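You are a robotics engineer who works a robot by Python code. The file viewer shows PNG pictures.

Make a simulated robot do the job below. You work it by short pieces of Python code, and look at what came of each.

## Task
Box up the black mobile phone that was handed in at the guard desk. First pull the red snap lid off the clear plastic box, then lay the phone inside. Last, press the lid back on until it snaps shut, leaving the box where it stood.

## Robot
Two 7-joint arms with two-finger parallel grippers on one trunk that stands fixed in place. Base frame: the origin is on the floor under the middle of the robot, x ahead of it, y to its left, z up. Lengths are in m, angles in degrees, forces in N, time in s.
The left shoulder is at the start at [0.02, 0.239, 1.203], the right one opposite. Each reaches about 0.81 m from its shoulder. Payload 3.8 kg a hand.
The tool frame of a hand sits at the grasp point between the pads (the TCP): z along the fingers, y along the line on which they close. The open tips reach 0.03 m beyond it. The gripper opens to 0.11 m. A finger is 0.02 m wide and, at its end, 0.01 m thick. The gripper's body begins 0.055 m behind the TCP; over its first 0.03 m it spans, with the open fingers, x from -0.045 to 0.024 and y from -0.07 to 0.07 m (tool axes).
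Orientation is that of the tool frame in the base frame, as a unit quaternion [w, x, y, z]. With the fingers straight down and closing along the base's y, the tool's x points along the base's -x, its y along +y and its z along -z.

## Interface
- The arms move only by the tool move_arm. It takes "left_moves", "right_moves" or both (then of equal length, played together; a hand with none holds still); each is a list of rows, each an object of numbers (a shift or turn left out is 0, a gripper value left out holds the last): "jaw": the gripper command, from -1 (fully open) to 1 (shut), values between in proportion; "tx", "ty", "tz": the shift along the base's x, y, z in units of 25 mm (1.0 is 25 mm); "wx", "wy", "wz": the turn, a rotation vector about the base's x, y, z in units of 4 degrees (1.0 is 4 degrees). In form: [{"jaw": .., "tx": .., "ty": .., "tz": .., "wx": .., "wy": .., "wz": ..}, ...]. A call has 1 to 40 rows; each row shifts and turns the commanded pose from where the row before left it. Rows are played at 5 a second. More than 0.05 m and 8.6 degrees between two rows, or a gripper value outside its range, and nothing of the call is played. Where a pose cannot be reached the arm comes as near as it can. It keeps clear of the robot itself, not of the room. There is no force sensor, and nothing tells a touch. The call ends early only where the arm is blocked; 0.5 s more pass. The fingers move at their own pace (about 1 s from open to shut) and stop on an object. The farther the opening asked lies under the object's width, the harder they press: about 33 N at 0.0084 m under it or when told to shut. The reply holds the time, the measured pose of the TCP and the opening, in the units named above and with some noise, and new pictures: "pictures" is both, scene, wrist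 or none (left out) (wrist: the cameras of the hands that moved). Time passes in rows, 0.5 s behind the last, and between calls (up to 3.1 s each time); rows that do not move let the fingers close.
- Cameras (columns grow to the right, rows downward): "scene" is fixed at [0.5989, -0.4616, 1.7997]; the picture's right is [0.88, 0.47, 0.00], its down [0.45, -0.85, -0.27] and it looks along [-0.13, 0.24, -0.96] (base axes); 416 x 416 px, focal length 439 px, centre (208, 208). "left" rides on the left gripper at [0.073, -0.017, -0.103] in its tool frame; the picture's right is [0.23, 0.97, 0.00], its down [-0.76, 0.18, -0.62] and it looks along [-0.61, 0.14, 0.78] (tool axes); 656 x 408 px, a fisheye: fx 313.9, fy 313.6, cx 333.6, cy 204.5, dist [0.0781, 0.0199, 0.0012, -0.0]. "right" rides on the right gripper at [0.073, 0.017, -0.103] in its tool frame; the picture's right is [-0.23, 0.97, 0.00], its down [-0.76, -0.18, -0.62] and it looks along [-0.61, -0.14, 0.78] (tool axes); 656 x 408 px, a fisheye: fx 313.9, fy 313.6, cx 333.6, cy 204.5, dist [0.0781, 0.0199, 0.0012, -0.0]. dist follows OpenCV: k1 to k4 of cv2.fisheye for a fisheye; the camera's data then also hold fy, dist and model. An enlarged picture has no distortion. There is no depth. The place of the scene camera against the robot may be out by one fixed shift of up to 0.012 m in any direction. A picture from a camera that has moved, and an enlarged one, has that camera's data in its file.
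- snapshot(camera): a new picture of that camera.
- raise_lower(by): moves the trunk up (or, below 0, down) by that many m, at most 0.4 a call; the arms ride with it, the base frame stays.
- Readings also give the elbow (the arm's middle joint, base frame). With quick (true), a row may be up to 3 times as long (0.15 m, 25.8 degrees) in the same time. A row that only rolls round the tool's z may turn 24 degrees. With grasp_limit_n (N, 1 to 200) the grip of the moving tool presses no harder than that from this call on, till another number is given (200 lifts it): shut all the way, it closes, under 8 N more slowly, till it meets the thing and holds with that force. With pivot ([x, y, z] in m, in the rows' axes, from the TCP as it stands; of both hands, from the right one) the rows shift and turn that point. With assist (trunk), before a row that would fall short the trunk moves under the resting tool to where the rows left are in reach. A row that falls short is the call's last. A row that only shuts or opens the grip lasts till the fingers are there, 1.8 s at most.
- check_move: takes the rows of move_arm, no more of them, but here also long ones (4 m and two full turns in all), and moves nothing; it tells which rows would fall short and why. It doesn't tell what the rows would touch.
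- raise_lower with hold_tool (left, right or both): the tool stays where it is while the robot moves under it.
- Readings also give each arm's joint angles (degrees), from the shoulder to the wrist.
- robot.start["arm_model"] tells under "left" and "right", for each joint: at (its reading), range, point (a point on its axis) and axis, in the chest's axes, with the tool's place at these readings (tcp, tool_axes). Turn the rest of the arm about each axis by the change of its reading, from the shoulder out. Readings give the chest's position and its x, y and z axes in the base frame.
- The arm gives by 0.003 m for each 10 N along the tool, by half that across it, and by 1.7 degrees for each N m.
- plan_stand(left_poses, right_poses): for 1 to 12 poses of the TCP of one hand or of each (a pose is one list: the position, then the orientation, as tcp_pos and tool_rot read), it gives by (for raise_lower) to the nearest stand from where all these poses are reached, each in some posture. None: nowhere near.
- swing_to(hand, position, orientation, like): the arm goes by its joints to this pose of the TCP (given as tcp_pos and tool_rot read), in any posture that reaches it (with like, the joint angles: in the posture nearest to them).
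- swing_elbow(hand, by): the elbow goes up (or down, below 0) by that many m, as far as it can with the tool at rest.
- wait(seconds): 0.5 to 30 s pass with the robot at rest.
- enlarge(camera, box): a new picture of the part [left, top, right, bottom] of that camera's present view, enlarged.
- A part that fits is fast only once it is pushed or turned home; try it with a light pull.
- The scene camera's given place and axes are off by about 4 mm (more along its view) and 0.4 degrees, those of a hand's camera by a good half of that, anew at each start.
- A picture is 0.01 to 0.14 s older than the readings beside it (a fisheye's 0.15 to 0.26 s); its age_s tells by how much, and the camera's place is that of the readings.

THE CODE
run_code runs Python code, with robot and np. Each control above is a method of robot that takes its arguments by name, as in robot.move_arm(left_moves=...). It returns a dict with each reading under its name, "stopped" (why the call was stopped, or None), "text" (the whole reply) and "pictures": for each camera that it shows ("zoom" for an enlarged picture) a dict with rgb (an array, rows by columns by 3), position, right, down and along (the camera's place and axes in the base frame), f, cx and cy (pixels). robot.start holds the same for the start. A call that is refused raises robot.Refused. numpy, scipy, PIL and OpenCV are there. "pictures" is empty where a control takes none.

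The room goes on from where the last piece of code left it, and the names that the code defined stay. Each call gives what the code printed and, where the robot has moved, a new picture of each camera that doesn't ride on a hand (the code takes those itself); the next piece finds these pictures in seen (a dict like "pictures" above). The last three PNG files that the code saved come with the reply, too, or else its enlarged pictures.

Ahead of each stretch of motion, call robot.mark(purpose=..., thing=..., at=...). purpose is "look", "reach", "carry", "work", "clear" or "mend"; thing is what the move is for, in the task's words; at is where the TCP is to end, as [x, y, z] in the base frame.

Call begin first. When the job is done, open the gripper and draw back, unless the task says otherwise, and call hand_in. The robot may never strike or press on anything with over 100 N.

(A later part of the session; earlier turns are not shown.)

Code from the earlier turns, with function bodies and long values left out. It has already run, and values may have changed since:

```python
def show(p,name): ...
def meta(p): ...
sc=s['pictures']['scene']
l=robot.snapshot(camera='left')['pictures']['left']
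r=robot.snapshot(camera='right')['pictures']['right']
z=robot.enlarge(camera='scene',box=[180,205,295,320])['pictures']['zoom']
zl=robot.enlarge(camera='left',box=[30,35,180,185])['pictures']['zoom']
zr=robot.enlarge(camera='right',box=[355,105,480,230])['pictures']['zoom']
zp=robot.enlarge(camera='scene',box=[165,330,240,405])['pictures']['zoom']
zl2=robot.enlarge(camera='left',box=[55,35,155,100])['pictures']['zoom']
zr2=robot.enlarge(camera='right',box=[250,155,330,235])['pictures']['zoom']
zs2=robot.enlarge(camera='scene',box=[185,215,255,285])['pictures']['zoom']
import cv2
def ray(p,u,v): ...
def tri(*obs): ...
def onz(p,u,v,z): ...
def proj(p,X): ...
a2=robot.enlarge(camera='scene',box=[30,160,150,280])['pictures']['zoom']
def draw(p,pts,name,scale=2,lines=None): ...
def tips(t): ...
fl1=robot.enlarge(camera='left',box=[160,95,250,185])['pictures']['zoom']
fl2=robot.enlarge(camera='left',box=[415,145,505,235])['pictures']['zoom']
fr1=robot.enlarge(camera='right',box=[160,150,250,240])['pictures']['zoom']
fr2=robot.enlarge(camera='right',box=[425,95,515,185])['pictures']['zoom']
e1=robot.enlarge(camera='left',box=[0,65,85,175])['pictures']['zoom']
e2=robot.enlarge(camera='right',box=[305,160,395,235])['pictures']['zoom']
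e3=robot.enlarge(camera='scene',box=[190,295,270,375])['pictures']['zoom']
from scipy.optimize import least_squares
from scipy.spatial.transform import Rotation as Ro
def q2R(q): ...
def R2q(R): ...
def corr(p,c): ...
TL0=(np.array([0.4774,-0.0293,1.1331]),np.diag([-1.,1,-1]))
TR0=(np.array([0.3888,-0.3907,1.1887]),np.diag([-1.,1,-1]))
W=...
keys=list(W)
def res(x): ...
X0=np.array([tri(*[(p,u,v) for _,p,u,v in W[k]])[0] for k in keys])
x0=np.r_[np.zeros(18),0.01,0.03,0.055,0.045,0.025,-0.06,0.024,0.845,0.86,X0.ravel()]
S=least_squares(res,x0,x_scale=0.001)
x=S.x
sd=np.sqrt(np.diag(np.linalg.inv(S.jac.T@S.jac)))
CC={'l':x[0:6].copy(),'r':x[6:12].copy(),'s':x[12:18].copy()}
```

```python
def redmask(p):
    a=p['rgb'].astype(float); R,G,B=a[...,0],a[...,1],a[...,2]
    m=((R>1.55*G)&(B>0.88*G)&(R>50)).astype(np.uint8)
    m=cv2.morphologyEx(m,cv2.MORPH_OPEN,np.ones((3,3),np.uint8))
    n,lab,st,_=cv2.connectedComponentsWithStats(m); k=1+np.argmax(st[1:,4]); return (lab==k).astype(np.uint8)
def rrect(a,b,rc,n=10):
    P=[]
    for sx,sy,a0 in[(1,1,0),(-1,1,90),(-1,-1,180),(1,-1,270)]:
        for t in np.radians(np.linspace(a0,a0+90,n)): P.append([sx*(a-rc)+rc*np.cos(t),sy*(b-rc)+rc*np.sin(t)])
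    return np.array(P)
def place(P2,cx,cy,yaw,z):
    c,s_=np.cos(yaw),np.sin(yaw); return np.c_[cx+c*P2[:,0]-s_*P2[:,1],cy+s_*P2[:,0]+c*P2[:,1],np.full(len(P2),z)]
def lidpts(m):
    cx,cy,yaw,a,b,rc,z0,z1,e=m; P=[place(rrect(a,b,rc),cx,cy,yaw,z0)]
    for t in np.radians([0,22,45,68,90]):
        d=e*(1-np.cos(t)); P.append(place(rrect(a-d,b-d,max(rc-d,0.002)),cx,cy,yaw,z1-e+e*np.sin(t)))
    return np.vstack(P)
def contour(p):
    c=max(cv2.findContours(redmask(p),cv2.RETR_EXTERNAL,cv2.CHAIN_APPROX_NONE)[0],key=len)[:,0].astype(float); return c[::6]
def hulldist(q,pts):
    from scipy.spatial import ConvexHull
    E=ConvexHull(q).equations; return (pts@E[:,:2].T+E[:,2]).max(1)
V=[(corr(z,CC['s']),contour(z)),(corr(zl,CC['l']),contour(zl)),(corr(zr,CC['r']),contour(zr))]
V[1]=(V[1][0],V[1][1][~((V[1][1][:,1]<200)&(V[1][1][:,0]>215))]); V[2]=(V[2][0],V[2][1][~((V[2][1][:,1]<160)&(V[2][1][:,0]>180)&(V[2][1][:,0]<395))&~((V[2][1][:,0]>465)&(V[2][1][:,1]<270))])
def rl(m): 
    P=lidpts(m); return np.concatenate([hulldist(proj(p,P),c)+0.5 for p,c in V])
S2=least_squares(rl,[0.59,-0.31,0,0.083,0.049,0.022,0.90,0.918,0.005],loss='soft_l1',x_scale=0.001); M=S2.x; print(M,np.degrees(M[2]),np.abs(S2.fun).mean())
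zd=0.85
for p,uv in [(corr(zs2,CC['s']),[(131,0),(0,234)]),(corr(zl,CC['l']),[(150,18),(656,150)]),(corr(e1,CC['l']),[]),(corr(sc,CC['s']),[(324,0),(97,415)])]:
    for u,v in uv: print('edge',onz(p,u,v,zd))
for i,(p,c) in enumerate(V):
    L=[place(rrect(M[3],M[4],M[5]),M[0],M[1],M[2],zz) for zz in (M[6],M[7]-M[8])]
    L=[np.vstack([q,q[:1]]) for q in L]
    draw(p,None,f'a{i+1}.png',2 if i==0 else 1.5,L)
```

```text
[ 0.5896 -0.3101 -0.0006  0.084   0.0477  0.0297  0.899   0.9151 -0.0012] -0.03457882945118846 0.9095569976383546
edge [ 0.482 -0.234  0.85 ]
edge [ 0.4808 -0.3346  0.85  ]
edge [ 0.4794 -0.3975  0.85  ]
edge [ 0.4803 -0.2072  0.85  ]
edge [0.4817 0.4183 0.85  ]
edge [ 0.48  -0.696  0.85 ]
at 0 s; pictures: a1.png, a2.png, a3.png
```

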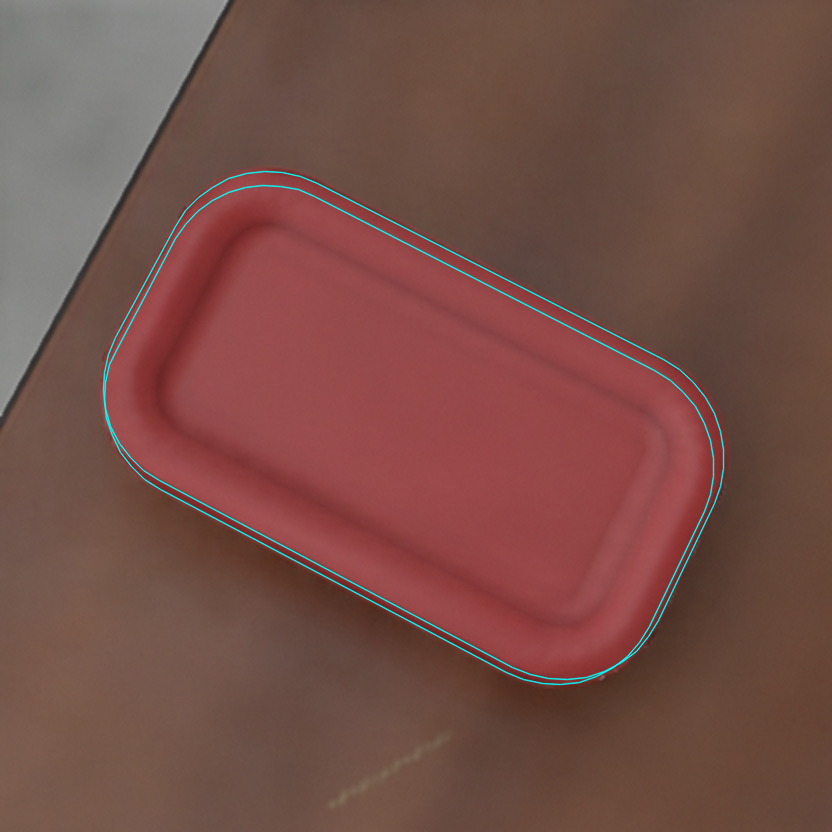

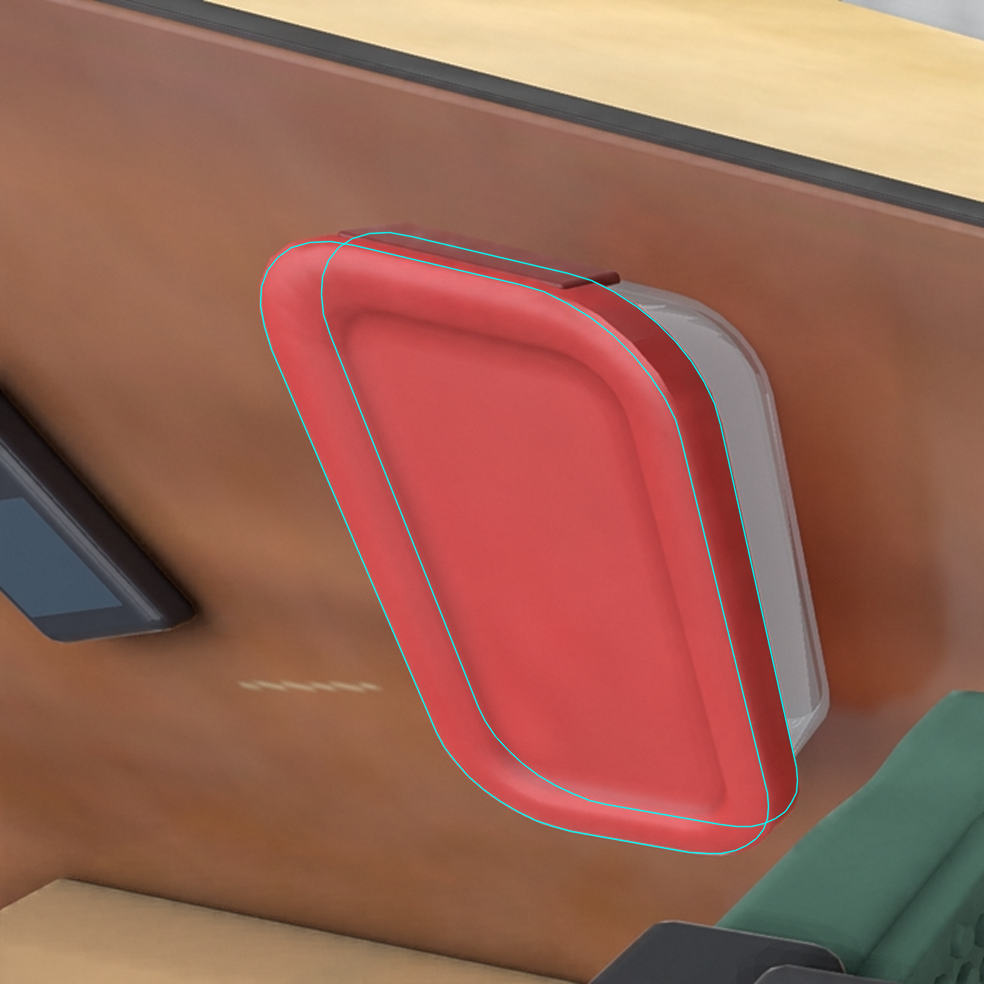

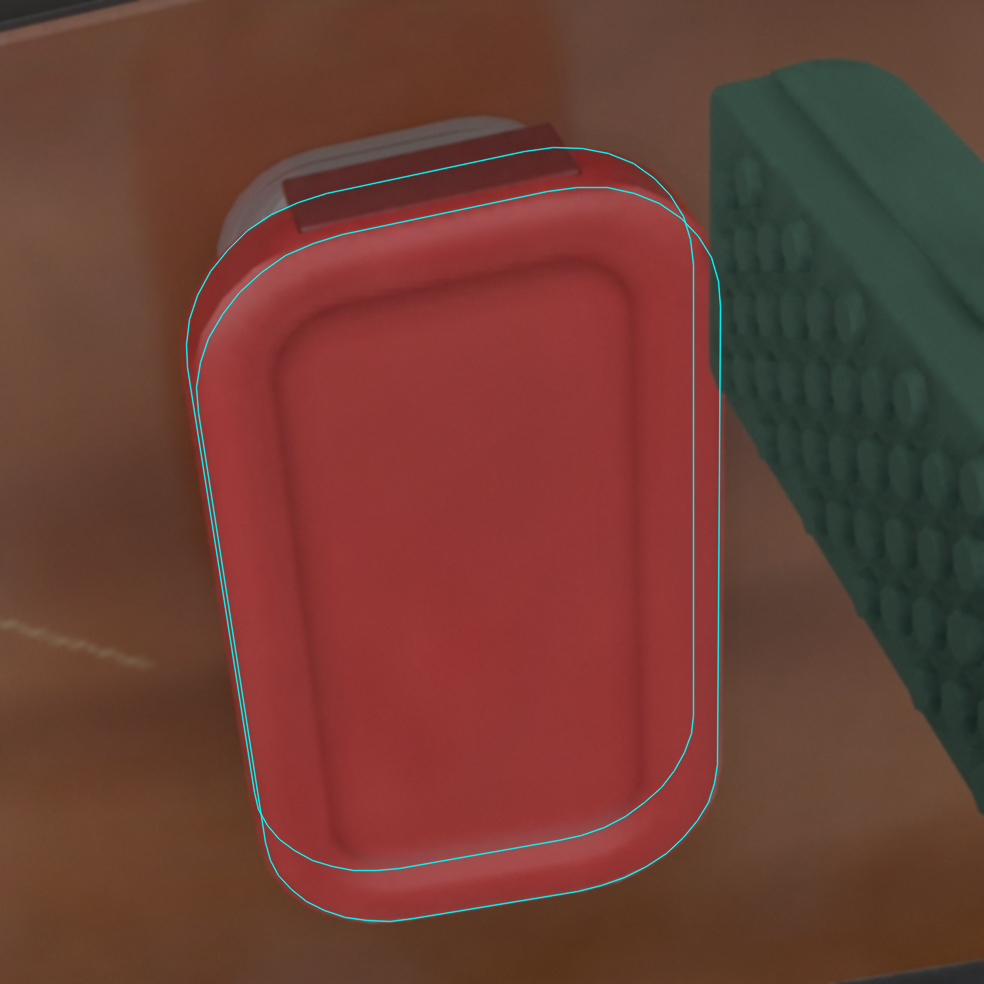

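```python
cl,cr,cs=[lambda p,n=n:corr(p,CC[n]) for n in 'lrs']
for u,v in [(515,255),(535,370),(552,465),(480,208),(450,195)]: print('body L',onz(cl(zl),u,v,0.853))
for u,v in [(200,103),(320,78),(260,88),(160,130),(146,165)]: print('body R',onz(cr(zr),u,v,0.853))
ph=[onz(cs(zp),u,v,0.862) for u,v in [(69,116),(354,155),(339,289),(51,249)]]
print(np.array(ph),np.mean(ph,0),np.linalg.norm(ph[1]-ph[0]),np.linalg.norm(ph[2]-ph[1]))
d=(ph[1]-ph[0])+(ph[2]-ph[3]); print(np.degrees(np.arctan2(d[1],d[0])))
print('parcel',[onz(cs(sc),u,v,zz) for u,v,zz in [(341,320,.85),(368,236,.85),(313,356,.93),(384,225,.95)]])
print('cashbox',[onz(cs(sc),u,v,zz) for u,v,zz in [(345,91,.85),(396,132,.85)]])
def Rdown(yaw=0,lean=0,flip=False):
    # fingers down, leaned forward by lean (tips pointing away from robot), then yawed
    R=Ro.from_euler('z',yaw,degrees=True).as_matrix()@Ro.from_euler('y',-lean,degrees=True).as_matrix()@np.diag([-1.,1,-1])
    return R@np.diag([-1.,-1,1]) if flip else R
print(Rdown(0,90))
for yaw in (0,-10,-20):
  for lean in (90,75):
    for flip in (False,True):
        o=robot.plan_stand(left_poses=[[0.53,-0.31,0.875]+R2q(Rdown(yaw,lean,flip))]); print(yaw,lean,flip,o['text'])
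```

```text
body L [ 0.5369 -0.2729  0.853 ]
body L [ 0.5908 -0.2738  0.853 ]
body L [ 0.6436 -0.2744  0.853 ]
body L [ 0.52   -0.2841  0.853 ]
body L [ 0.5176 -0.2958  0.853 ]
body R [ 0.5183 -0.3269  0.853 ]
body R [ 0.5187 -0.2908  0.853 ]
body R [ 0.5177 -0.3087  0.853 ]
body R [ 0.5242 -0.3398  0.853 ]
body R [ 0.5348 -0.3455  0.853 ]
[[ 0.5629 -0.5163  0.862 ]
 [ 0.6609 -0.4801  0.862 ]
 [ 0.6767 -0.5231  0.862 ]
 [ 0.579  -0.5592  0.862 ]] [ 0.6199 -0.5197  0.862 ] 0.10452485589750153 0.045808949081546556
20.28158892110848
parcel [array([ 0.8352, -0.3046,  0.85  ]), array([ 0.8178, -0.1113,  0.85  ]), array([ 0.7942, -0.4024,  0.93  ]), array([ 0.8143, -0.1126,  0.95  ])]
cashbox [array([0.6332, 0.1978, 0.85  ]), array([0.7821, 0.1532, 0.85  ])]
[[-0.  0.  1.]
 [ 0.  1.  0.]
 [-1.  0. -0.]]
0 90 False by: None
0 90 True by: None
0 75 False by: None
0 75 True by: None
-10 90 False by: None
-10 90 True by: None
-10 75 False by: None
-10 75 True by: None
-20 90 False by: None
-20 90 True by: None
-20 75 False by: None
-20 75 True by: None
at 0 s; pictures: scene
```

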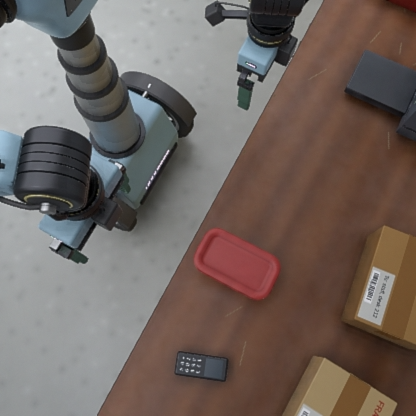

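```python
AM=robot.start['arm_model']
def fk(hand,q,cz=1.2029,full=False):
    m=AM[hand]; R=np.eye(3); t=np.zeros(3); pts=[]
    for i in range(7):
        a=np.array(m['axis'][i]);a=a/np.linalg.norm(a);p=np.array(m['point'][i]); Ri=Ro.from_rotvec(a*np.radians(q[i]-m['at'][i])).as_matrix()
        pts.append(R@p+t+[0,0,cz])
        t=R@(p-Ri@p)+t; R=R@Ri
    T=np.array(m['tool_axes']).T
    P=R@np.array(m['tcp'])+t+[0,0,cz]
    return (P,R@T,np.array(pts)) if full else (P,R@T)
def ik(hand,P,R,cz,q0=None,n=12,seed=0):
    lo,hi=np.array(AM[hand]['range']).T; rng=np.random.default_rng(seed); out=[]
    for k in range(n):
        qi=np.clip(q0,lo+.1,hi-.1) if (k==0 and q0 is not None) else rng.uniform(lo,hi)*0.8+0.1*(lo+hi)
        def f(q):
            p,r_=fk(hand,q,cz); return np.r_[(p-P)*1000,Ro.from_matrix(r_@R.T).as_rotvec()*200]
        s_=least_squares(f,qi,bounds=(lo,hi),max_nfev=60); out.append((np.linalg.norm(s_.fun),s_.x))
    out.sort(key=lambda a:a[0]); return out
# max wrist reach
for e in (2,5,10,15,20,25,30,40):
    q=np.array(AM['left']['at']);q[3]=e; _,_,pts=fk('left',q,full=True); print(e,np.linalg.norm(pts[5]-pts[1]).round(4),end='; ')
print()
for x_ in (0.51,0.53):
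  for yaw in (0,-10,-15,-20,-25,-30,-40,-50):
    R=Rdown(yaw,90,True); w=np.array([x_,-0.31,0.875])-0.19*R[:,2]
    o=robot.plan_stand(left_poses=[[x_,-0.31,0.875]+R2q(R)])
    print(x_,yaw,np.linalg.norm(w-[0.02,0.2388,0.903]).round(3),o['text'])
```

```text
2 0.6209; 5 0.622; 10 0.6228; 15 0.6224; 20 0.6209; 25 0.6181; 30 0.6142; 40 0.6029; 
0.51 0 0.626 by: None
0.51 -10 0.599 by: None
0.51 -15 0.587 by: None
0.51 -20 0.576 by: None
0.51 -25 0.567 by: None
0.51 -30 0.559 by: None
0.51 -40 0.549 by: -0.3
0.51 -50 0.547 by: -0.3
0.53 0 0.636 by: None
0.53 -10 0.609 by: None
0.53 -15 0.597 by: None
0.53 -20 0.587 by: None
0.53 -25 0.578 by: None
0.53 -30 0.571 by: None
0.53 -40 0.562 by: -0.3
0.53 -50 0.56 by: -0.3
at 0 s; pictures: scene
```

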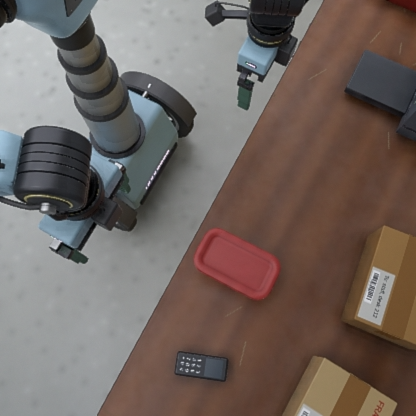

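```python
def tool_pt(p,T,u,v,axis,val):
    o,d=ray(p,u,v); o=T[1].T@(o-T[0]); d=T[1].T@d; return o+d*(val-o[axis])/d[axis]
for u,v in [(499,165),(452,153),(400,142),(345,165),(240,293),(133,294),(0,435)]: print(tool_pt(cl(fl1),TL0,u,v,0,0.01))
for u,v in [(250/2,386/2),(220/2,388/2),(187/2,428/2)]: print('base',tool_pt(cl(l),TL0,u,v,0,0.01))
for lean in (80,):
  for yaw in (-24,-27,-30,-33,-36):
    R=Rdown(yaw,lean); tip=np.array([0.548,-0.308,0.874]); P=tip-0.03*R[:,2]
    o=robot.plan_stand(left_poses=[list(P)+R2q(R)])
    print(lean,yaw,o['text'],[ (cz,round(ik('left',P,R,cz,q0=AM['left']['at'],n=2)[0][0],1)) for cz in (0.92,1.0,1.05,1.1)])
print(ik('left',tip-0.03*Rdown(-30,80)[:,2],Rdown(-30,80),1.0,q0=AM['left']['at'],n=5))
```

```text
[ 0.01   -0.0556  0.0294]
[ 0.01   -0.0591  0.0298]
[ 0.01   -0.0628  0.0297]
[ 0.01   -0.0648  0.0241]
[ 0.01   -0.0643  0.0034]
[ 0.01   -0.0695  0.0007]
[ 0.01   -0.0692 -0.0167]
base [ 0.01   -0.0693 -0.0388]
base [ 0.01   -0.0735 -0.0405]
base [ 0.01   -0.0735 -0.0498]
80 -24 by: None [(0.92, np.float64(7.6)), (1.0, np.float64(9.1)), (1.05, np.float64(11.9)), (1.1, np.float64(16.9))]
80 -27 by: -0.3 [(0.92, np.float64(0.3)), (1.0, np.float64(1.9)), (1.05, np.float64(4.9)), (1.1, np.float64(10.2))]
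80 -30 by: -0.3 [(0.92, np.float64(0.0)), (1.0, np.float64(0.0)), (1.05, np.float64(0.0)), (1.1, np.float64(3.7))]
80 -33 by: -0.3 [(0.92, np.float64(0.0)), (1.0, np.float64(0.0)), (1.05, np.float64(0.0)), (1.1, np.float64(0.0))]
80 -36 by: -0.3 [(0.92, np.float64(0.0)), (1.0, np.float64(0.0)), (1.05, np.float64(0.0)), (1.1, np.float64(0.0))]
[(np.float64(1.114218100424e-06), array([ 64.2102, -22.8898, -75.6466,  62.052 , -12.8806, -52.5265,  70.5763])), (np.float64(3.101575171216787), array([  61.0041,  -23.    ,  -72.2375,   62.9379,  164.    ,   51.558 , -112.5688])), (np.float64(219.81362928802764), array([  76.4764,  -23.    ,  146.9992,    2.    ,  -52.8018,  -48.9159, -102.1657])), (np.float64(292.3246646949272), array([-66.    , 147.    ,  65.7638, 121.1489,   8.5457, -25.2885, 107.4168])), (np.float64(292.56361616420367), array([ -66.    ,  147.    ,   67.1263,  120.7981, -164.    ,   25.1038,  -78.8104]))]
at 0 s; pictures: scene
```

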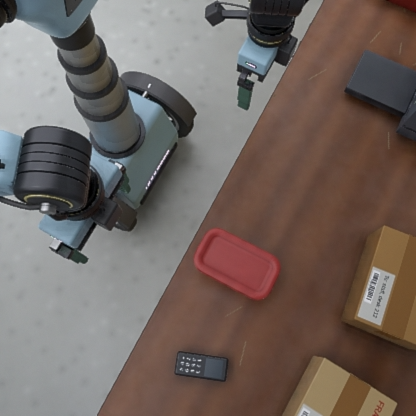

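```python
def tcp_from_tip(tip,R): return np.array(tip)-0.03*R[:,2]
RL=Rdown(-30,80); PL=tcp_from_tip([0.548,-0.308,0.874],RL)
right_set={'lid':([0.565,-0.31,0.932],Rdown()),'lidup':([0.565,-0.31,0.98],Rdown()),'liddown':([0.565,-0.16,0.883],Rdown()),
 'lidc':([0.59,-0.31,0.97],Rdown()),'press':([0.59,-0.31,0.93],Rdown())}
for lean in (20,25,30):
    R=Rdown(20.3,lean); right_set[f'phone{lean}']=(tcp_from_tip([0.617,-0.521,0.858],R),R)
    right_set[f'phoneup{lean}']=(tcp_from_tip([0.60,-0.51,0.93],R),R)
for cz in (0.95,1.0,1.04):
    print('cz',cz)
    for k,(P,R) in right_set.items():
        e,q=ik('right',np.array(P),R,cz,q0=[70,40,60,50,100,-90,20],n=2)[0]; print('  ',k,round(e,1),q.round(0))
for k,(P,R) in right_set.items():
    print(k,robot.plan_stand(left_poses=[list(PL)+R2q(RL)],right_poses=[list(map(float,P))+R2q(R)])['text'],robot.plan_stand(right_poses=[list(map(float,P))+R2q(R)])['text'])
```

```text
cz 0.95
   lid 0.0 [ 130.   23. -147.   56.  141.  -85.   11.]
   lidup 0.0 [ 119.   29. -108.   47.  111. -105.   17.]
   liddown 0.0 [106.  21. -97.  61. 104. -96.  40.]
   lidc 0.0 [ 123.   16. -146.   33.  144.  -97.    4.]
   press 0.0 [ 124.   19. -147.   43.  143.  -89.    7.]
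   phone20 7.9 [ 118.   40. -147.   34.  -35.   71.  141.]
   phoneup20 0.0 [ 121.   36. -147.   24.  -34.   84.  139.]
   phone25 0.0 [  82.   35.   -9.   36.   33. -100.  -41.]
   phoneup25 0.0 [  93.   42.  -36.   38.   57. -102.  -32.]
   phone30 0.0 [ 122.   47. -145.   44.  -34.   62.  140.]
   phoneup30 0.0 [  84.   38.   -9.   46.   39. -107.  -35.]
cz 1.0
   lid 0.6 [  93.   36.  -71.   62.   82. -110.   25.]
   lidup 0.0 [  98.   32.  -69.   56.   81. -115.   23.]
   liddown 0.0 [ 112.   19. -118.   65.  118.  -81.   38.]
   lidc 0.0 [ 119.   24. -130.   44.  127.  -92.   12.]
   press 0.0 [  89.   28.  -58.   50.   68. -113.   17.]
   phone20 0.0 [ 111.   39. -146.   31.  -32.   70.  138.]
   phoneup20 0.0 [  88.   42.  -37.   38.   56. -101.  -32.]
   phone25 0.0 [ 74.  38. -12.  41.  41. -96. -39.]
   phoneup25 0.0 [ 117.   51. -118.   47.  -62.   75.  151.]
   phone30 0.2 [ 118.   48. -146.   48.  -34.   55.  139.]
   phoneup30 0.0 [ 129.   50. -146.   53.  -40.   61.  146.]
cz 1.04
   lid 1.3 [  81.   33.  -53.   64.   67. -114.   23.]
   lidup 0.1 [  90.   33.  -61.   61.   75. -115.   24.]
   liddown 0.0 [ 117.   13. -139.   66.  135.  -68.   32.]
   lidc 0.0 [ 122.   21. -146.   50.  140.  -82.    9.]
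   press 0.0 [ 119.   23. -145.   54.  138.  -77.   11.]
   phone20 0.0 [ 108.   41. -144.   34.  -33.   65.  138.]
   phoneup20 0.0 [  79.   41.  -24.   44.   48. -102.  -33.]
   phone25 0.0 [ 112.   45. -147.   43.  -31.   57.  138.]
   phoneup25 0.0 [ 122.   50. -139.   51.  -46.   64.  147.]
   phone30 0.0 [  69.   50.  -39.   49. -108.   80.  149.]
   phoneup30 0.0 [ 125.   53. -142.   57.  -45.   57.  147.]
lid by: -0.2 by: -0.1
lidup by: -0.2 by: 0.0
liddown by: -0.2 by: -0.1
lidc by: None by: 0.0
press by: -0.2 by: -0.1
phone20 by: None by: None
phoneup20 by: None by: -0.1
phone25 by: None by: None
phoneup25 by: None by: 0.0
phone30 by: -0.2 by: -0.1
phoneup30 by: -0.2 by: -0.1
at 0 s; pictures: scene
```

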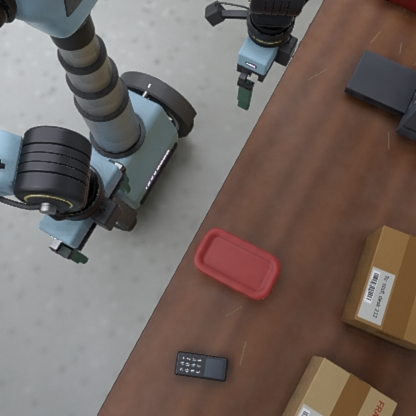

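```python
from scipy.spatial.transform import Slerp
from scipy.interpolate import PchipInterpolator
def poses_to_rows(Ps,Rs,jaws=None):
    rows=[]
    for i in range(1,len(Ps)):
        d=(np.array(Ps[i])-np.array(Ps[i-1]))/0.025; w=np.degrees(Ro.from_matrix(Rs[i]@Rs[i-1].T).as_rotvec())/4
        row=dict(tx=float(d[0]),ty=float(d[1]),tz=float(d[2]),wx=float(w[0]),wy=float(w[1]),wz=float(w[2]))
        if jaws is not None and jaws[i-1] is not None: row['jaw']=float(jaws[i-1])
        rows.append(row)
    return rows
def ease(n):
    t=np.linspace(0,1,n+1); return 0.35*t+0.65*(3*t**2-2*t**3)
def path(way,n,s=None):
    # way: list of (P,R); smooth path through them in n rows
    P=np.array([w[0] for w in way],float); R=Ro.from_matrix([w[1] for w in way])
    if s is None:
        L=np.linalg.norm(np.diff(P,axis=0),axis=1)+0.15*(R[1:]*R[:-1].inv()).magnitude()+1e-6
        s=np.r_[0,np.cumsum(L)]/L.sum()
    t=np.clip(ease(n),0,1); s=np.array(s,float); s[-1]=1
    return PchipInterpolator(s,P)(t),Slerp(s,R)(t).as_matrix()
def rowsof(way,n,jaw=None,s=None):
    Ps,Rs=path(way,n,s); j=None if jaw is None else (jaw if isinstance(jaw,list) else [jaw]*n)
    return poses_to_rows(Ps,Rs,j)
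def jawfor(w): return float(1-2*w/0.11)
up=np.array([0,0,0.2])
wayR=[(TR0[0],TR0[1]),(np.array([0.565,-0.31,0.975])+up,Rdown()),(np.array([0.565,-0.31,0.932])+up,Rdown())]
print(robot.check_move(right_moves=rowsof(wayR,14))['text'])
PLpre=PL-0.05*np.array([0.866,-0.5,0])+[0,0,0.004]
wayL=[(TL0[0],TL0[1]),(np.array([0.455,-0.17,0.91])+up,Rdown(-22,50)),(PLpre+up,RL),(PL+up,RL)]
print(robot.check_move(left_moves=rowsof(wayL,20))['text'])
print(robot.check_move(left_moves=rowsof(wayL,20),right_moves=rowsof(wayR,20))['text'])
```

```text
every row is in reach
every row is in reach
every row is in reach
at 0 s; pictures: scene
```

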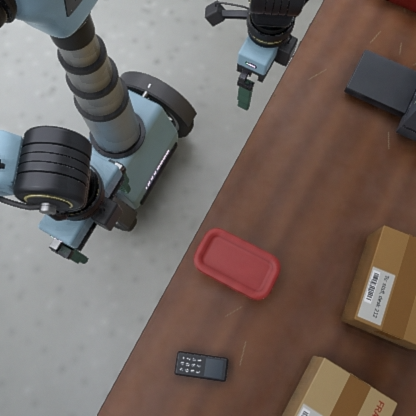

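```python
def chk(hand,way,off=np.zeros(3)):
    Ps=[way[0][0]]+[np.array(w[0])+off for w in way[1:]]; Rs=[w[1] for w in way]
    return robot.check_move(**{hand+'_moves':poses_to_rows(Ps,Rs)})['text']
for lean in (25,30,35):
    Rp=Rdown(20.3,lean); Rb=Rdown(0,lean)
    way=[TR0,([0.565,-0.31,0.975],Rdown()),([0.565,-0.31,0.932],Rdown()),([0.565,-0.31,0.975],Rdown()),([0.565,-0.16,0.975],Rdown()),([0.565,-0.16,0.883],Rdown()),([0.565,-0.16,0.98],Rdown()),
     (tcp_from_tip([0.59,-0.51,0.93],Rp),Rp),(tcp_from_tip([0.617,-0.521,0.858],Rp),Rp),(tcp_from_tip([0.60,-0.49,0.94],Rp),Rp),(tcp_from_tip([0.587,-0.31,0.94],Rb),Rb),(tcp_from_tip([0.587,-0.31,0.862],Rb),Rb),(tcp_from_tip([0.57,-0.31,0.94],Rb),Rb),
     ([0.59,-0.16,0.95],Rdown()),([0.59,-0.16,0.883],Rdown()),([0.59,-0.16,0.97],Rdown()),([0.59,-0.31,0.97],Rdown()),([0.59,-0.31,0.925],Rdown()),([0.55,-0.31,1.02],Rdown())]
    print(lean,chk('right',way,up))
# left hand clearance model
def hand_pts(w=0.11,side='left'):
    P=[]
    def box(x0,x1,y0,y1,z0,z1,n=4):
        return [[a,b,c] for a in np.linspace(x0,x1,n) for b in np.linspace(y0,y1,n) for c in np.linspace(z0,z1,n+3)]
    out={}
    for nm,s_ in (('f+',1),('f-',-1)):
        out[nm]=np.array(box(-.01,.01,s_*w/2,s_*(w/2+.01),0.003,.03,3)+box(-.01,.01,s_*w/2,s_*(w/2+.015),-.04,.003,3)+box(-.011,.011,s_*w/2,s_*(w/2+.019),-.055,-.04,3))
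    out['body']=np.array(box(-.024,.024,-.07,.07,-.12,-.055)); out['box']=np.array(box(-.07,-.02,-.022,.022,-.125,-.07))
    out['ring']=np.array(box(-.042,.042,-.042,.042,-.23,-.11))
    sy=-1 if side=='left' else 1
    out['cam']=np.array(box(.055,.11,sy*0.0,sy*0.045,-.145,-.09))
    return out
def sd_rr(P,cx,cy,a,b,rc,z0,z1):
    q=np.abs(P[:,:2]-[cx,cy])-[a-rc,b-rc]; d2=np.linalg.norm(np.maximum(q,0),axis=1)+np.minimum(q.max(1),0)-rc
    dz=np.maximum(z0-P[:,2],P[:,2]-z1); return np.where((d2>0)&(dz>0),np.hypot(d2,dz),np.maximum(d2,dz))
OBS={'desk':(0.98,0,0.5,2,0.001,0,0.85),'lid':(0.59,-0.31,0.085,0.048,0.025,0.891,0.918),'body':(0.59,-0.31,0.078,0.042,0.022,0.85,0.9)}
def clear(Ps,Rs,side,w=0.11,obs=OBS):
    H=hand_pts(w,side); o={}
    for i,(P,R) in enumerate(zip(Ps,Rs)):
        for k,v in H.items():
            for n,ob in obs.items():
                d=sd_rr(P+v@R.T,*ob).min()
                if d<o.get((k,n),(9,))[0]: o[(k,n)]=(round(float(d),4),i)
    return {k:v for k,v in o.items() if v[0]<0.03}
wayL=[(TL0[0]-up,TL0[1]),(np.array([0.445,-0.17,0.912]),Rdown(-20,48)),(PLpre,RL)]
print(PLpre,PL); print(clear(*path(wayL,16),'left')); print(clear([PL],[RL],'left'))
```

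```text
25 right hand would fall short: row 4, 5, 6, 7, 13, 14, 15, 16, 17, 18 (row 4: joint 1, 2 at its end (1 is at the shoulder); short by 0.138 m and 0.0 degrees; another posture of the arm reaches the last pose; with assist the robot looks for a place from which the rows are in reach)
30 right hand would fall short: row 4, 5, 6, 7, 13, 14, 15, 16, 17, 18 (row 4: joint 1, 2 at its end (1 is at the shoulder); short by 0.138 m and 0.0 degrees; another posture of the arm reaches the last pose; with assist the robot looks for a place from which the rows are in reach)
35 right hand would fall short: row 4, 5, 6, 7, 13, 14, 15, 16, 17, 18 (row 4: joint 1, 2 at its end (1 is at the shoulder); short by 0.138 m and 0.0 degrees; another posture of the arm reaches the last pose; with assist the robot looks for a place from which the rows are in reach)
[ 0.4791 -0.2682  0.8832] [ 0.5224 -0.2932  0.8792]
{('f+', 'desk'): (0.0182, 16), ('f+', 'lid'): (0.026, 16), ('f-', 'desk'): (0.0187, 16), ('f-', 'lid'): (0.0265, 16), ('body', 'desk'): (0.0252, 16)}
{('f+', 'desk'): (0.0142, 0), ('f+', 'lid'): (0.0071, 0), ('f+', 'body'): (0.0068, 0), ('f-', 'desk'): (0.0142, 0), ('f-', 'lid'): (0.0047, 0), ('f-', 'body'): (0.007, 0), ('body', 'desk'): (0.0151, 0)}
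at 0 s; pictures: scene
```

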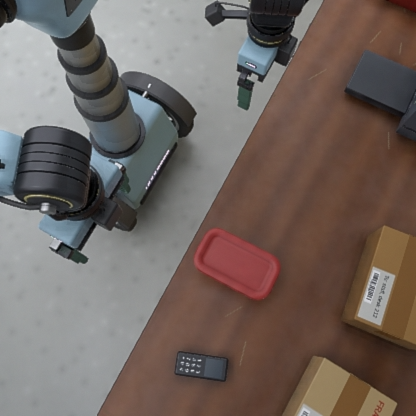

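```python
print('desk corner',onz(cr(r),171,149,0.85),'locker foot',onz(cr(r),190,185,0.0),onz(cr(r),100,290,0.0))
e,q=ik('right',np.array([0.565,-0.31,1.185]),Rdown(),1.2029,q0=[115,30,-110,56,112,-100,20],n=1)[0]; print(e,q)
def brief(o):
    for k in ('t','stopped','left_tcp_pos','left_tool_rot','left_gripper_width','left_joint angles','left_elbow','right_tcp_pos','right_tool_rot','right_gripper_width','right_joint angles','right_elbow','chest position'):
        if k in o: print(k,o[k])
robot.mark(purpose='reach',thing='red snap lid',at=[0.565,-0.31,0.985])
try:
    o=robot.swing_to(hand='right',position=[0.565,-0.31,1.185],orientation=[0,0,1,0],like=[float(a) for a in q]); print(o['text'])
except robot.Refused as ex: print('refused',ex)
```

```text
desk corner [ 0.4798 -0.6934  0.85  ] locker foot [ 1.0171 -1.3214  0.    ] [ 1.768  -2.7407  0.    ]
0.21327982539935944 [ 115.8303   32.5704 -108.6631   55.5516  110.1431  -98.8633   20.9776]
t: 5.1
left_tcp_pos: [0.4769, -0.0297, 1.1334]
left_tool_rot: [0.001, 0.0, 1.0, -0.001]
left_gripper_width: 0.1099
left_joint angles: [87.5, -0.9, -61.8, 69.1, 76.7, -115.2, 66.4]
left_elbow: [0.3436, 0.2081, 1.2049]
right_tcp_pos: [0.5642, -0.3101, 1.1856]
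right_tool_rot: [0.0, -0.001, 1.0, 0.0]
right_gripper_width: 0.11
right_joint angles: [112.8, 33.3, -101.7, 55.6, 105.1, -101.6, 21.7]
right_elbow: [0.2859, -0.3921, 1.3078]
trunk travel left (down, up): [-0.3, 0.27]
chest position: [0.0004, 0.0007, 1.2024]
chest axes: [[1.0, 0.0, 0.0], [0.0, 1.0, 0.0001], [0.0, -0.0001, 1.0]]
at 5 s; pictures: scene
```

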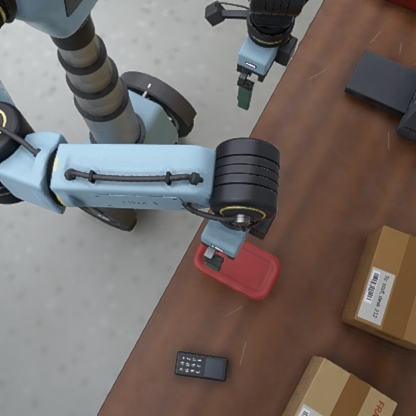

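```python
rA=robot.snapshot(camera='right')['pictures']['right']; rAz=robot.enlarge(camera='right',box=[230,30,450,250])['pictures']['zoom']
cur=(np.array([0.565,-0.31,1.185]),Rdown())
for lean in (25,30):
    Rp=Rdown(20.3,lean); Rb=Rdown(0,lean)
    way=[cur,([0.565,-0.31,0.932],Rdown()),([0.565,-0.31,0.975],Rdown()),([0.565,-0.16,0.975],Rdown()),([0.565,-0.16,0.883],Rdown()),([0.565,-0.16,0.98],Rdown()),
     (tcp_from_tip([0.59,-0.51,0.93],Rp),Rp),(tcp_from_tip([0.617,-0.521,0.858],Rp),Rp),(tcp_from_tip([0.60,-0.49,0.94],Rp),Rp),(tcp_from_tip([0.587,-0.31,0.94],Rb),Rb),(tcp_from_tip([0.587,-0.31,0.862],Rb),Rb),(tcp_from_tip([0.57,-0.31,0.94],Rb),Rb),
     ([0.59,-0.16,0.95],Rdown()),([0.59,-0.16,0.883],Rdown()),([0.59,-0.16,0.97],Rdown()),([0.59,-0.31,0.97],Rdown()),([0.59,-0.31,0.925],Rdown()),([0.55,-0.31,1.02],Rdown())]
    print(lean,chk('right',way,up))
robot.mark(purpose='reach',thing='clear plastic box and its red snap lid',at=[0.565,-0.31,0.985])
o=robot.raise_lower(by=-0.2); brief(o)
rB=robot.snapshot(camera='right')['pictures']['right']; lB=robot.snapshot(camera='left')['pictures']['left']
def lidlines(cx=M[0],cy=M[1],yaw=0,zs=(0.899,0.915),a=0.084,b=0.048,rc=0.028):
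    L=[place(rrect(a,b,rc),cx,cy,yaw,zz) for zz in zs]; return [np.vstack([q,q[:1]]) for q in L]
draw(cr(rB),None,'a1.png',2,lidlines()); draw(cl(lB),None,'a2.png',2,lidlines()); draw(cr(rA),None,'a3.png',2,lidlines())
```

```text
25 every row is in reach
30 every row is in reach
t 8.1
stopped None
left_tcp_pos [0.4778, -0.0293, 0.9344]
left_tool_rot [0.001, 0.0, 1.0, -0.001]
left_gripper_width 0.1099
left_joint angles [87.6, -0.8, -62.0, 69.1, 76.9, -115.1, 66.4]
left_elbow [0.3427, 0.2088, 1.0057]
right_tcp_pos [0.5645, -0.3106, 0.9858]
right_tool_rot [0.0, -0.001, 1.0, 0.001]
right_gripper_width 0.11
right_joint angles [113.8, 33.2, -103.9, 55.8, 106.7, -100.6, 21.6]
right_elbow [0.2837, -0.3921, 1.112]
chest position [-0.0007, -0.0009, 1.0033]
at 8 s; pictures: scene, a1.png, a2.png, a3.png
```

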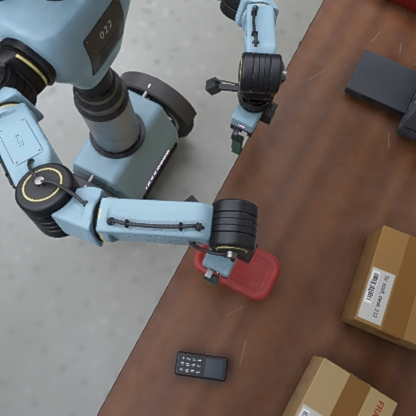

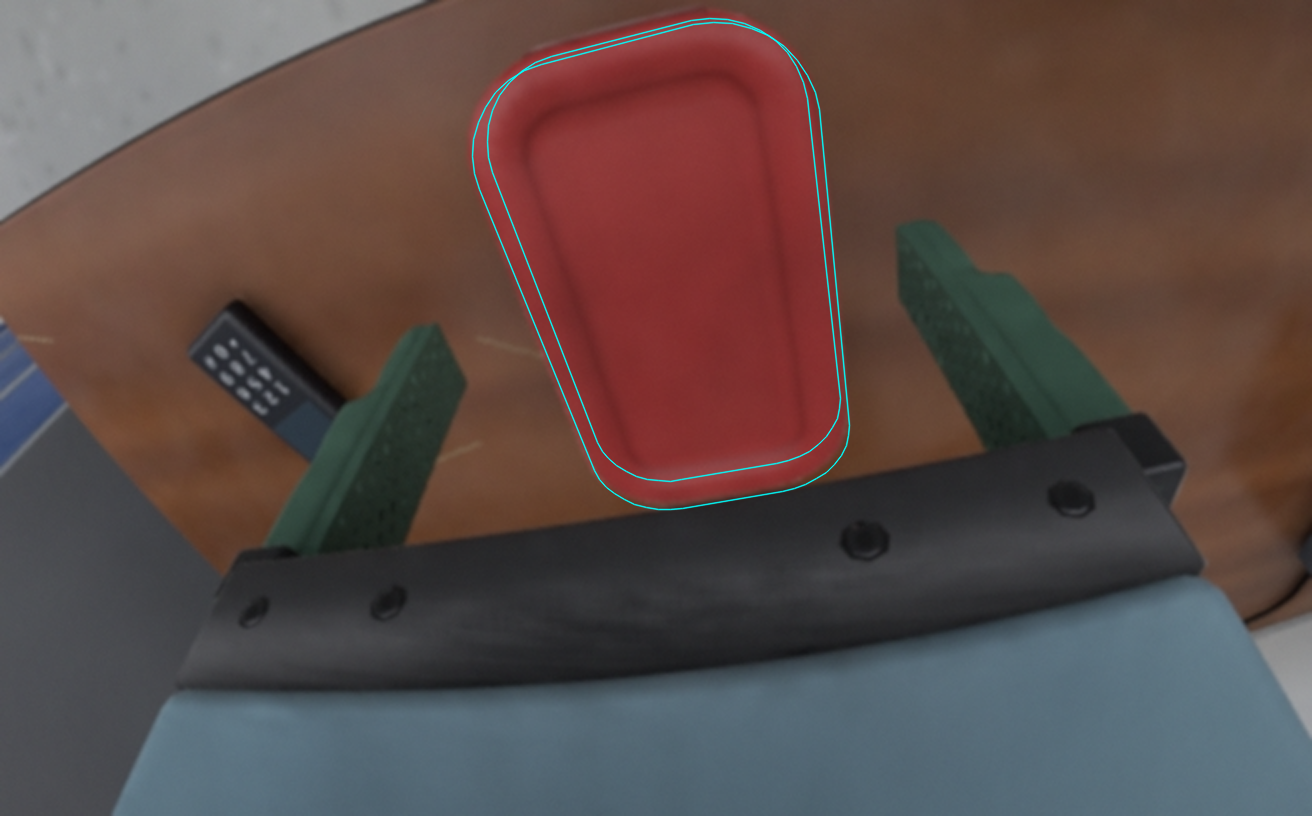

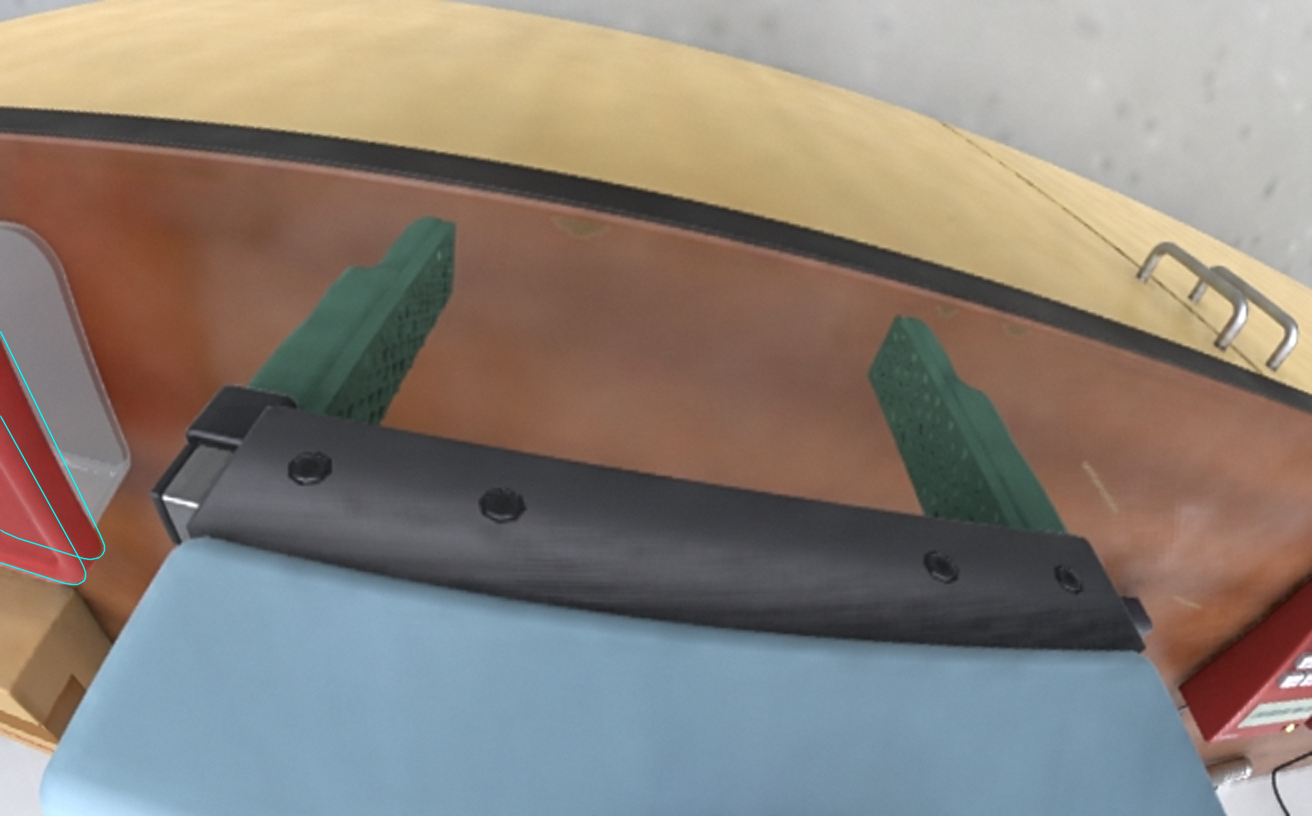

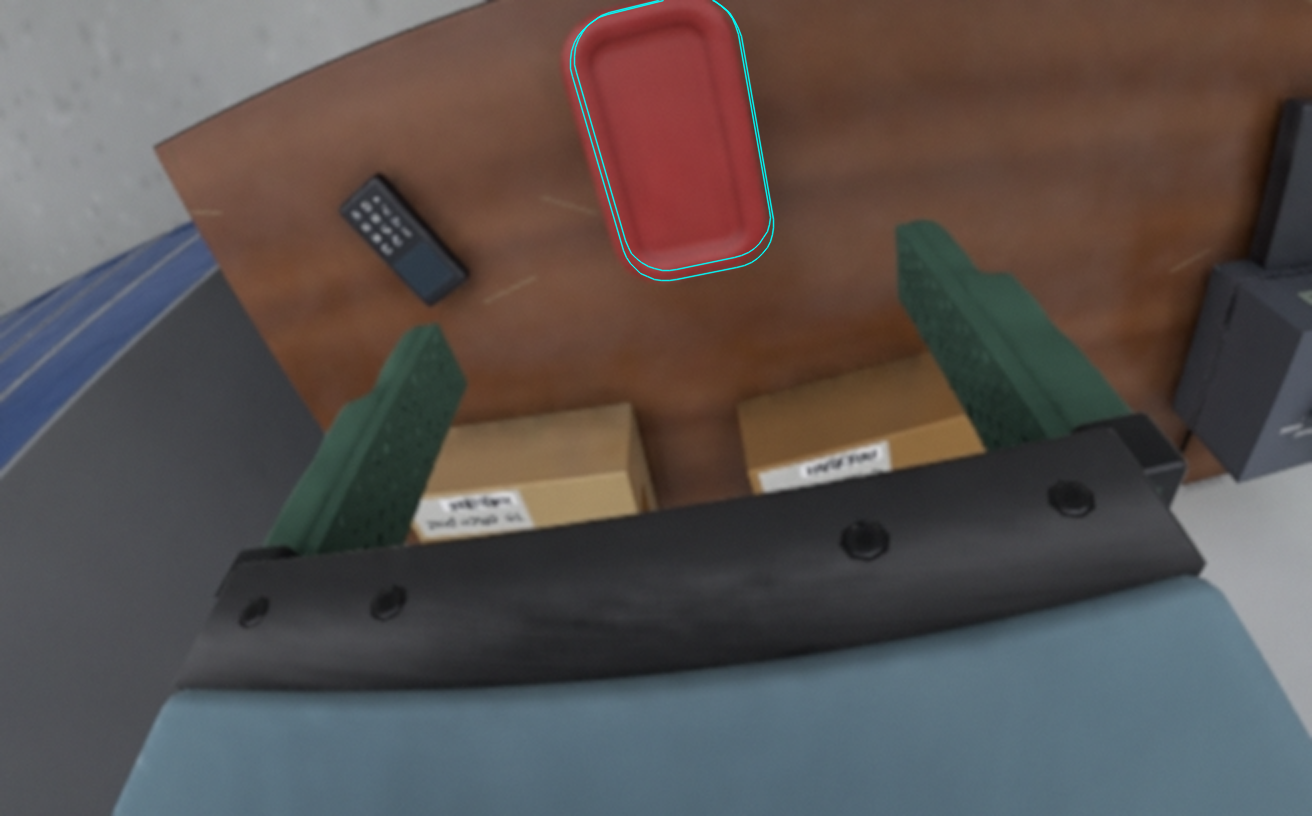

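```python
rBz=robot.enlarge(camera='right',box=[205,0,465,260])['pictures']['zoom']; rBp=robot.enlarge(camera='right',box=[80,135,190,245])['pictures']['zoom']
lBz=robot.enlarge(camera='left',box=[0,100,100,300])['pictures']['zoom']
CMD={'left':(np.array([0.4775,-0.0295,0.934]),Rdown()),'right':(np.array([0.565,-0.3103,0.9855]),Rdown())}
def meas(o,h): return np.array(o[h+'_tcp_pos']),q2R(o[h+'_tool_rot'])
def go(left=None,right=None,n=10,jl=None,jr=None,check=True,sl=None,sr=None,**kw):
    a={}
    if left is not None: a['left_moves']=rowsof([CMD['left']]+left,n,jl,sl)
    if right is not None: a['right_moves']=rowsof([CMD['right']]+right,n,jr,sr)
    if check:
        t=robot.check_move(**a)['text']
        if 'every row is in reach' not in t: print('NOT MOVED:',t); return None
    o=robot.move_arm(**a,**kw)
    for h,w in (('left',left),('right',right)):
        if w is not None:
            CMD[h]=(np.array(w[-1][0],float),w[-1][1]); P,R=meas(o,h)
            print(h,P,'err mm',((P-CMD[h][0])*1000).round(1),'deg',np.degrees(Ro.from_matrix(R@CMD[h][1].T).as_rotvec()).round(2),'w',o[h+'_gripper_width'],o[h+'_joint angles'])
    print('t',o['t'],'stopped',o['stopped'],'chest',o['chest position'])
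    return o
robot.mark(purpose='reach',thing='clear plastic box',at=[float(a) for a in PL])
o=go(left=[(np.array([0.445,-0.17,0.912]),Rdown(-20,48)),(PLpre,RL)],n=16)
lC=robot.snapshot(camera='left')['pictures']['left']; rC=robot.snapshot(camera='right')['pictures']['right']
draw(cl(lC),None,'a1.png',2,lidlines()+lidlines(zs=(0.851,),a=0.072,b=0.0365,rc=0.02)); draw(cr(rC),None,'a2.png',2,lidlines())
```

```text
left [ 0.4795 -0.2683  0.8821] err mm [ 0.4 -0.1 -1.1] deg [0.14 0.12 0.13] w 0.1099 [81.9, -16.1, -98.3, 78.7, 1.4, -65.0, 93.4]
t 11.7 stopped None chest [0.0003, -0.0007, 1.0044]
at 12 s; pictures: scene, a1.png, a2.png
```

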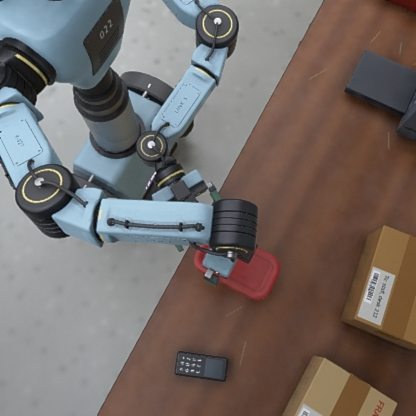

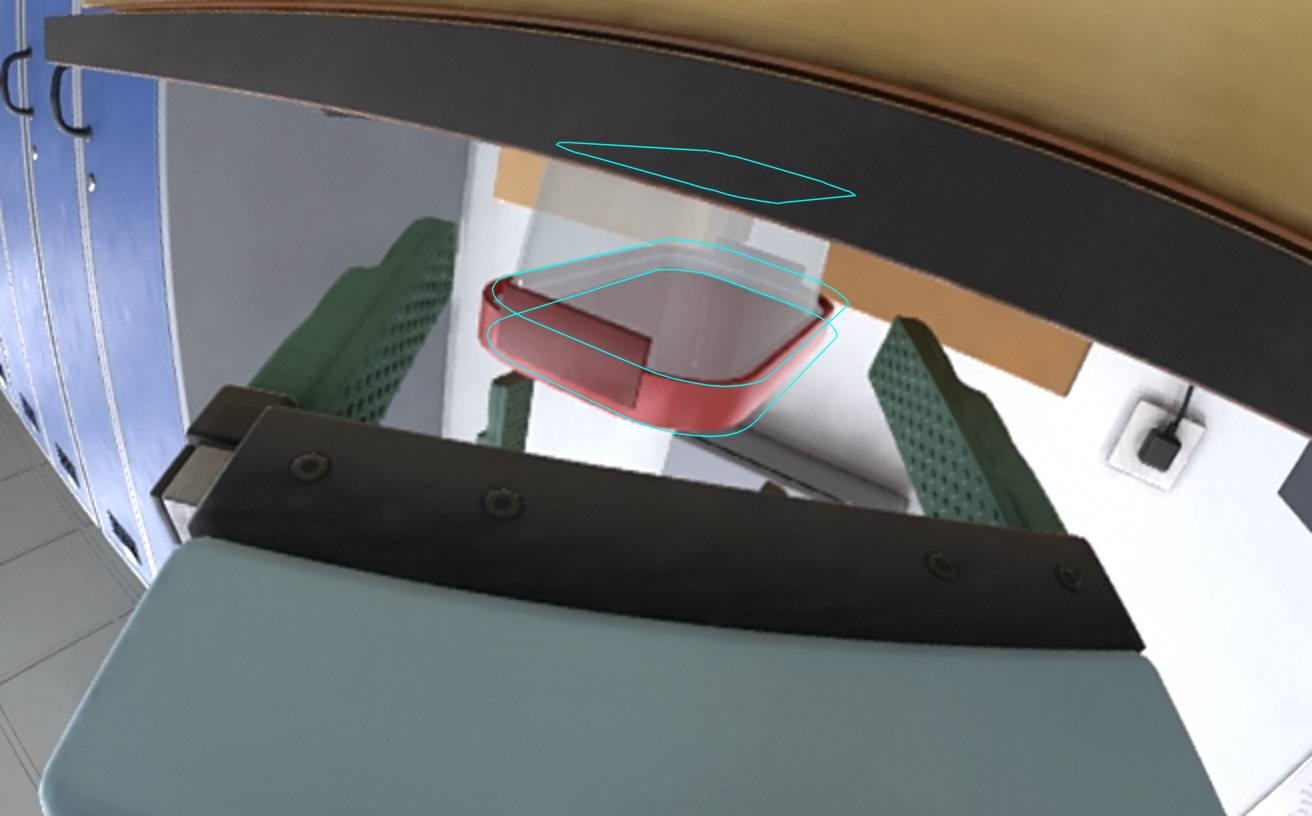

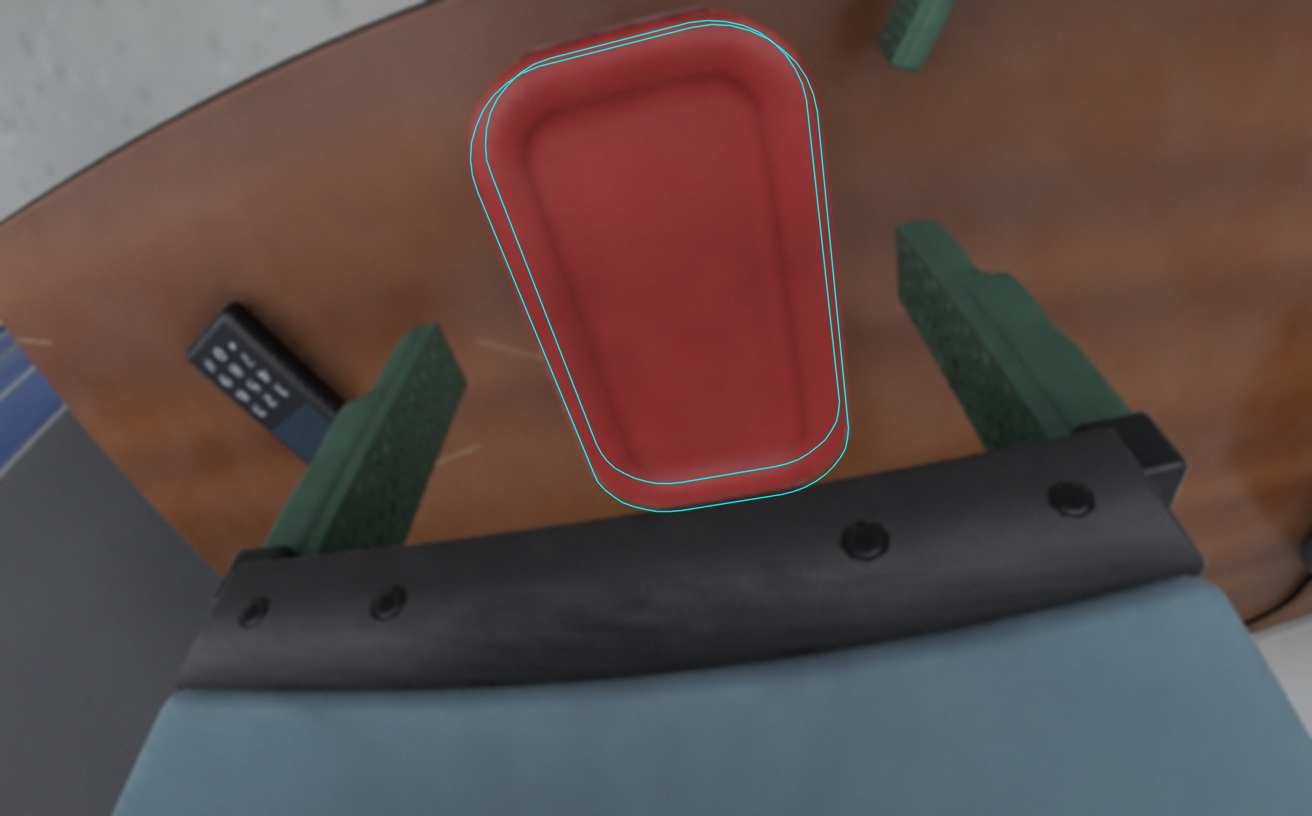

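```python
lCz=robot.enlarge(camera='left',box=[225,40,435,250])['pictures']['zoom']; lCz2=robot.enlarge(camera='left',box=[230,65,340,215])['pictures']['zoom']
print(meta(lC),meta(lCz))
draw(cl(lCz),None,'a1.png',2); draw(cr(rBz),None,'a2.png',1.5,lidlines())
```

```text
{'position': array([ 0.3712, -0.2247,  0.8286]), 'right': array([ 0.452 ,  0.8638, -0.2225]), 'down': array([-0.3255,  0.392 ,  0.8604]), 'along': array([ 0.8305, -0.3166,  0.4584]), 'f': 313.9, 'cx': 333.6, 'cy': 204.5, 'fy': 313.6, 'dist': array([ 0.0781,  0.0199,  0.0012, -0.    ]), 'model': 'fisheye', 'age_s': 0.258} {'position': array([ 0.3712, -0.2247,  0.8286]), 'right': array([ 0.452 ,  0.8638, -0.2225]), 'down': array([-0.3255,  0.392 ,  0.8604]), 'along': array([ 0.8305, -0.3166,  0.4584]), 'f': 885.6, 'cx': 339.7, 'cy': 519.0, 'age_s': 0.258}
at 12 s; pictures: a1.png, a2.png
```

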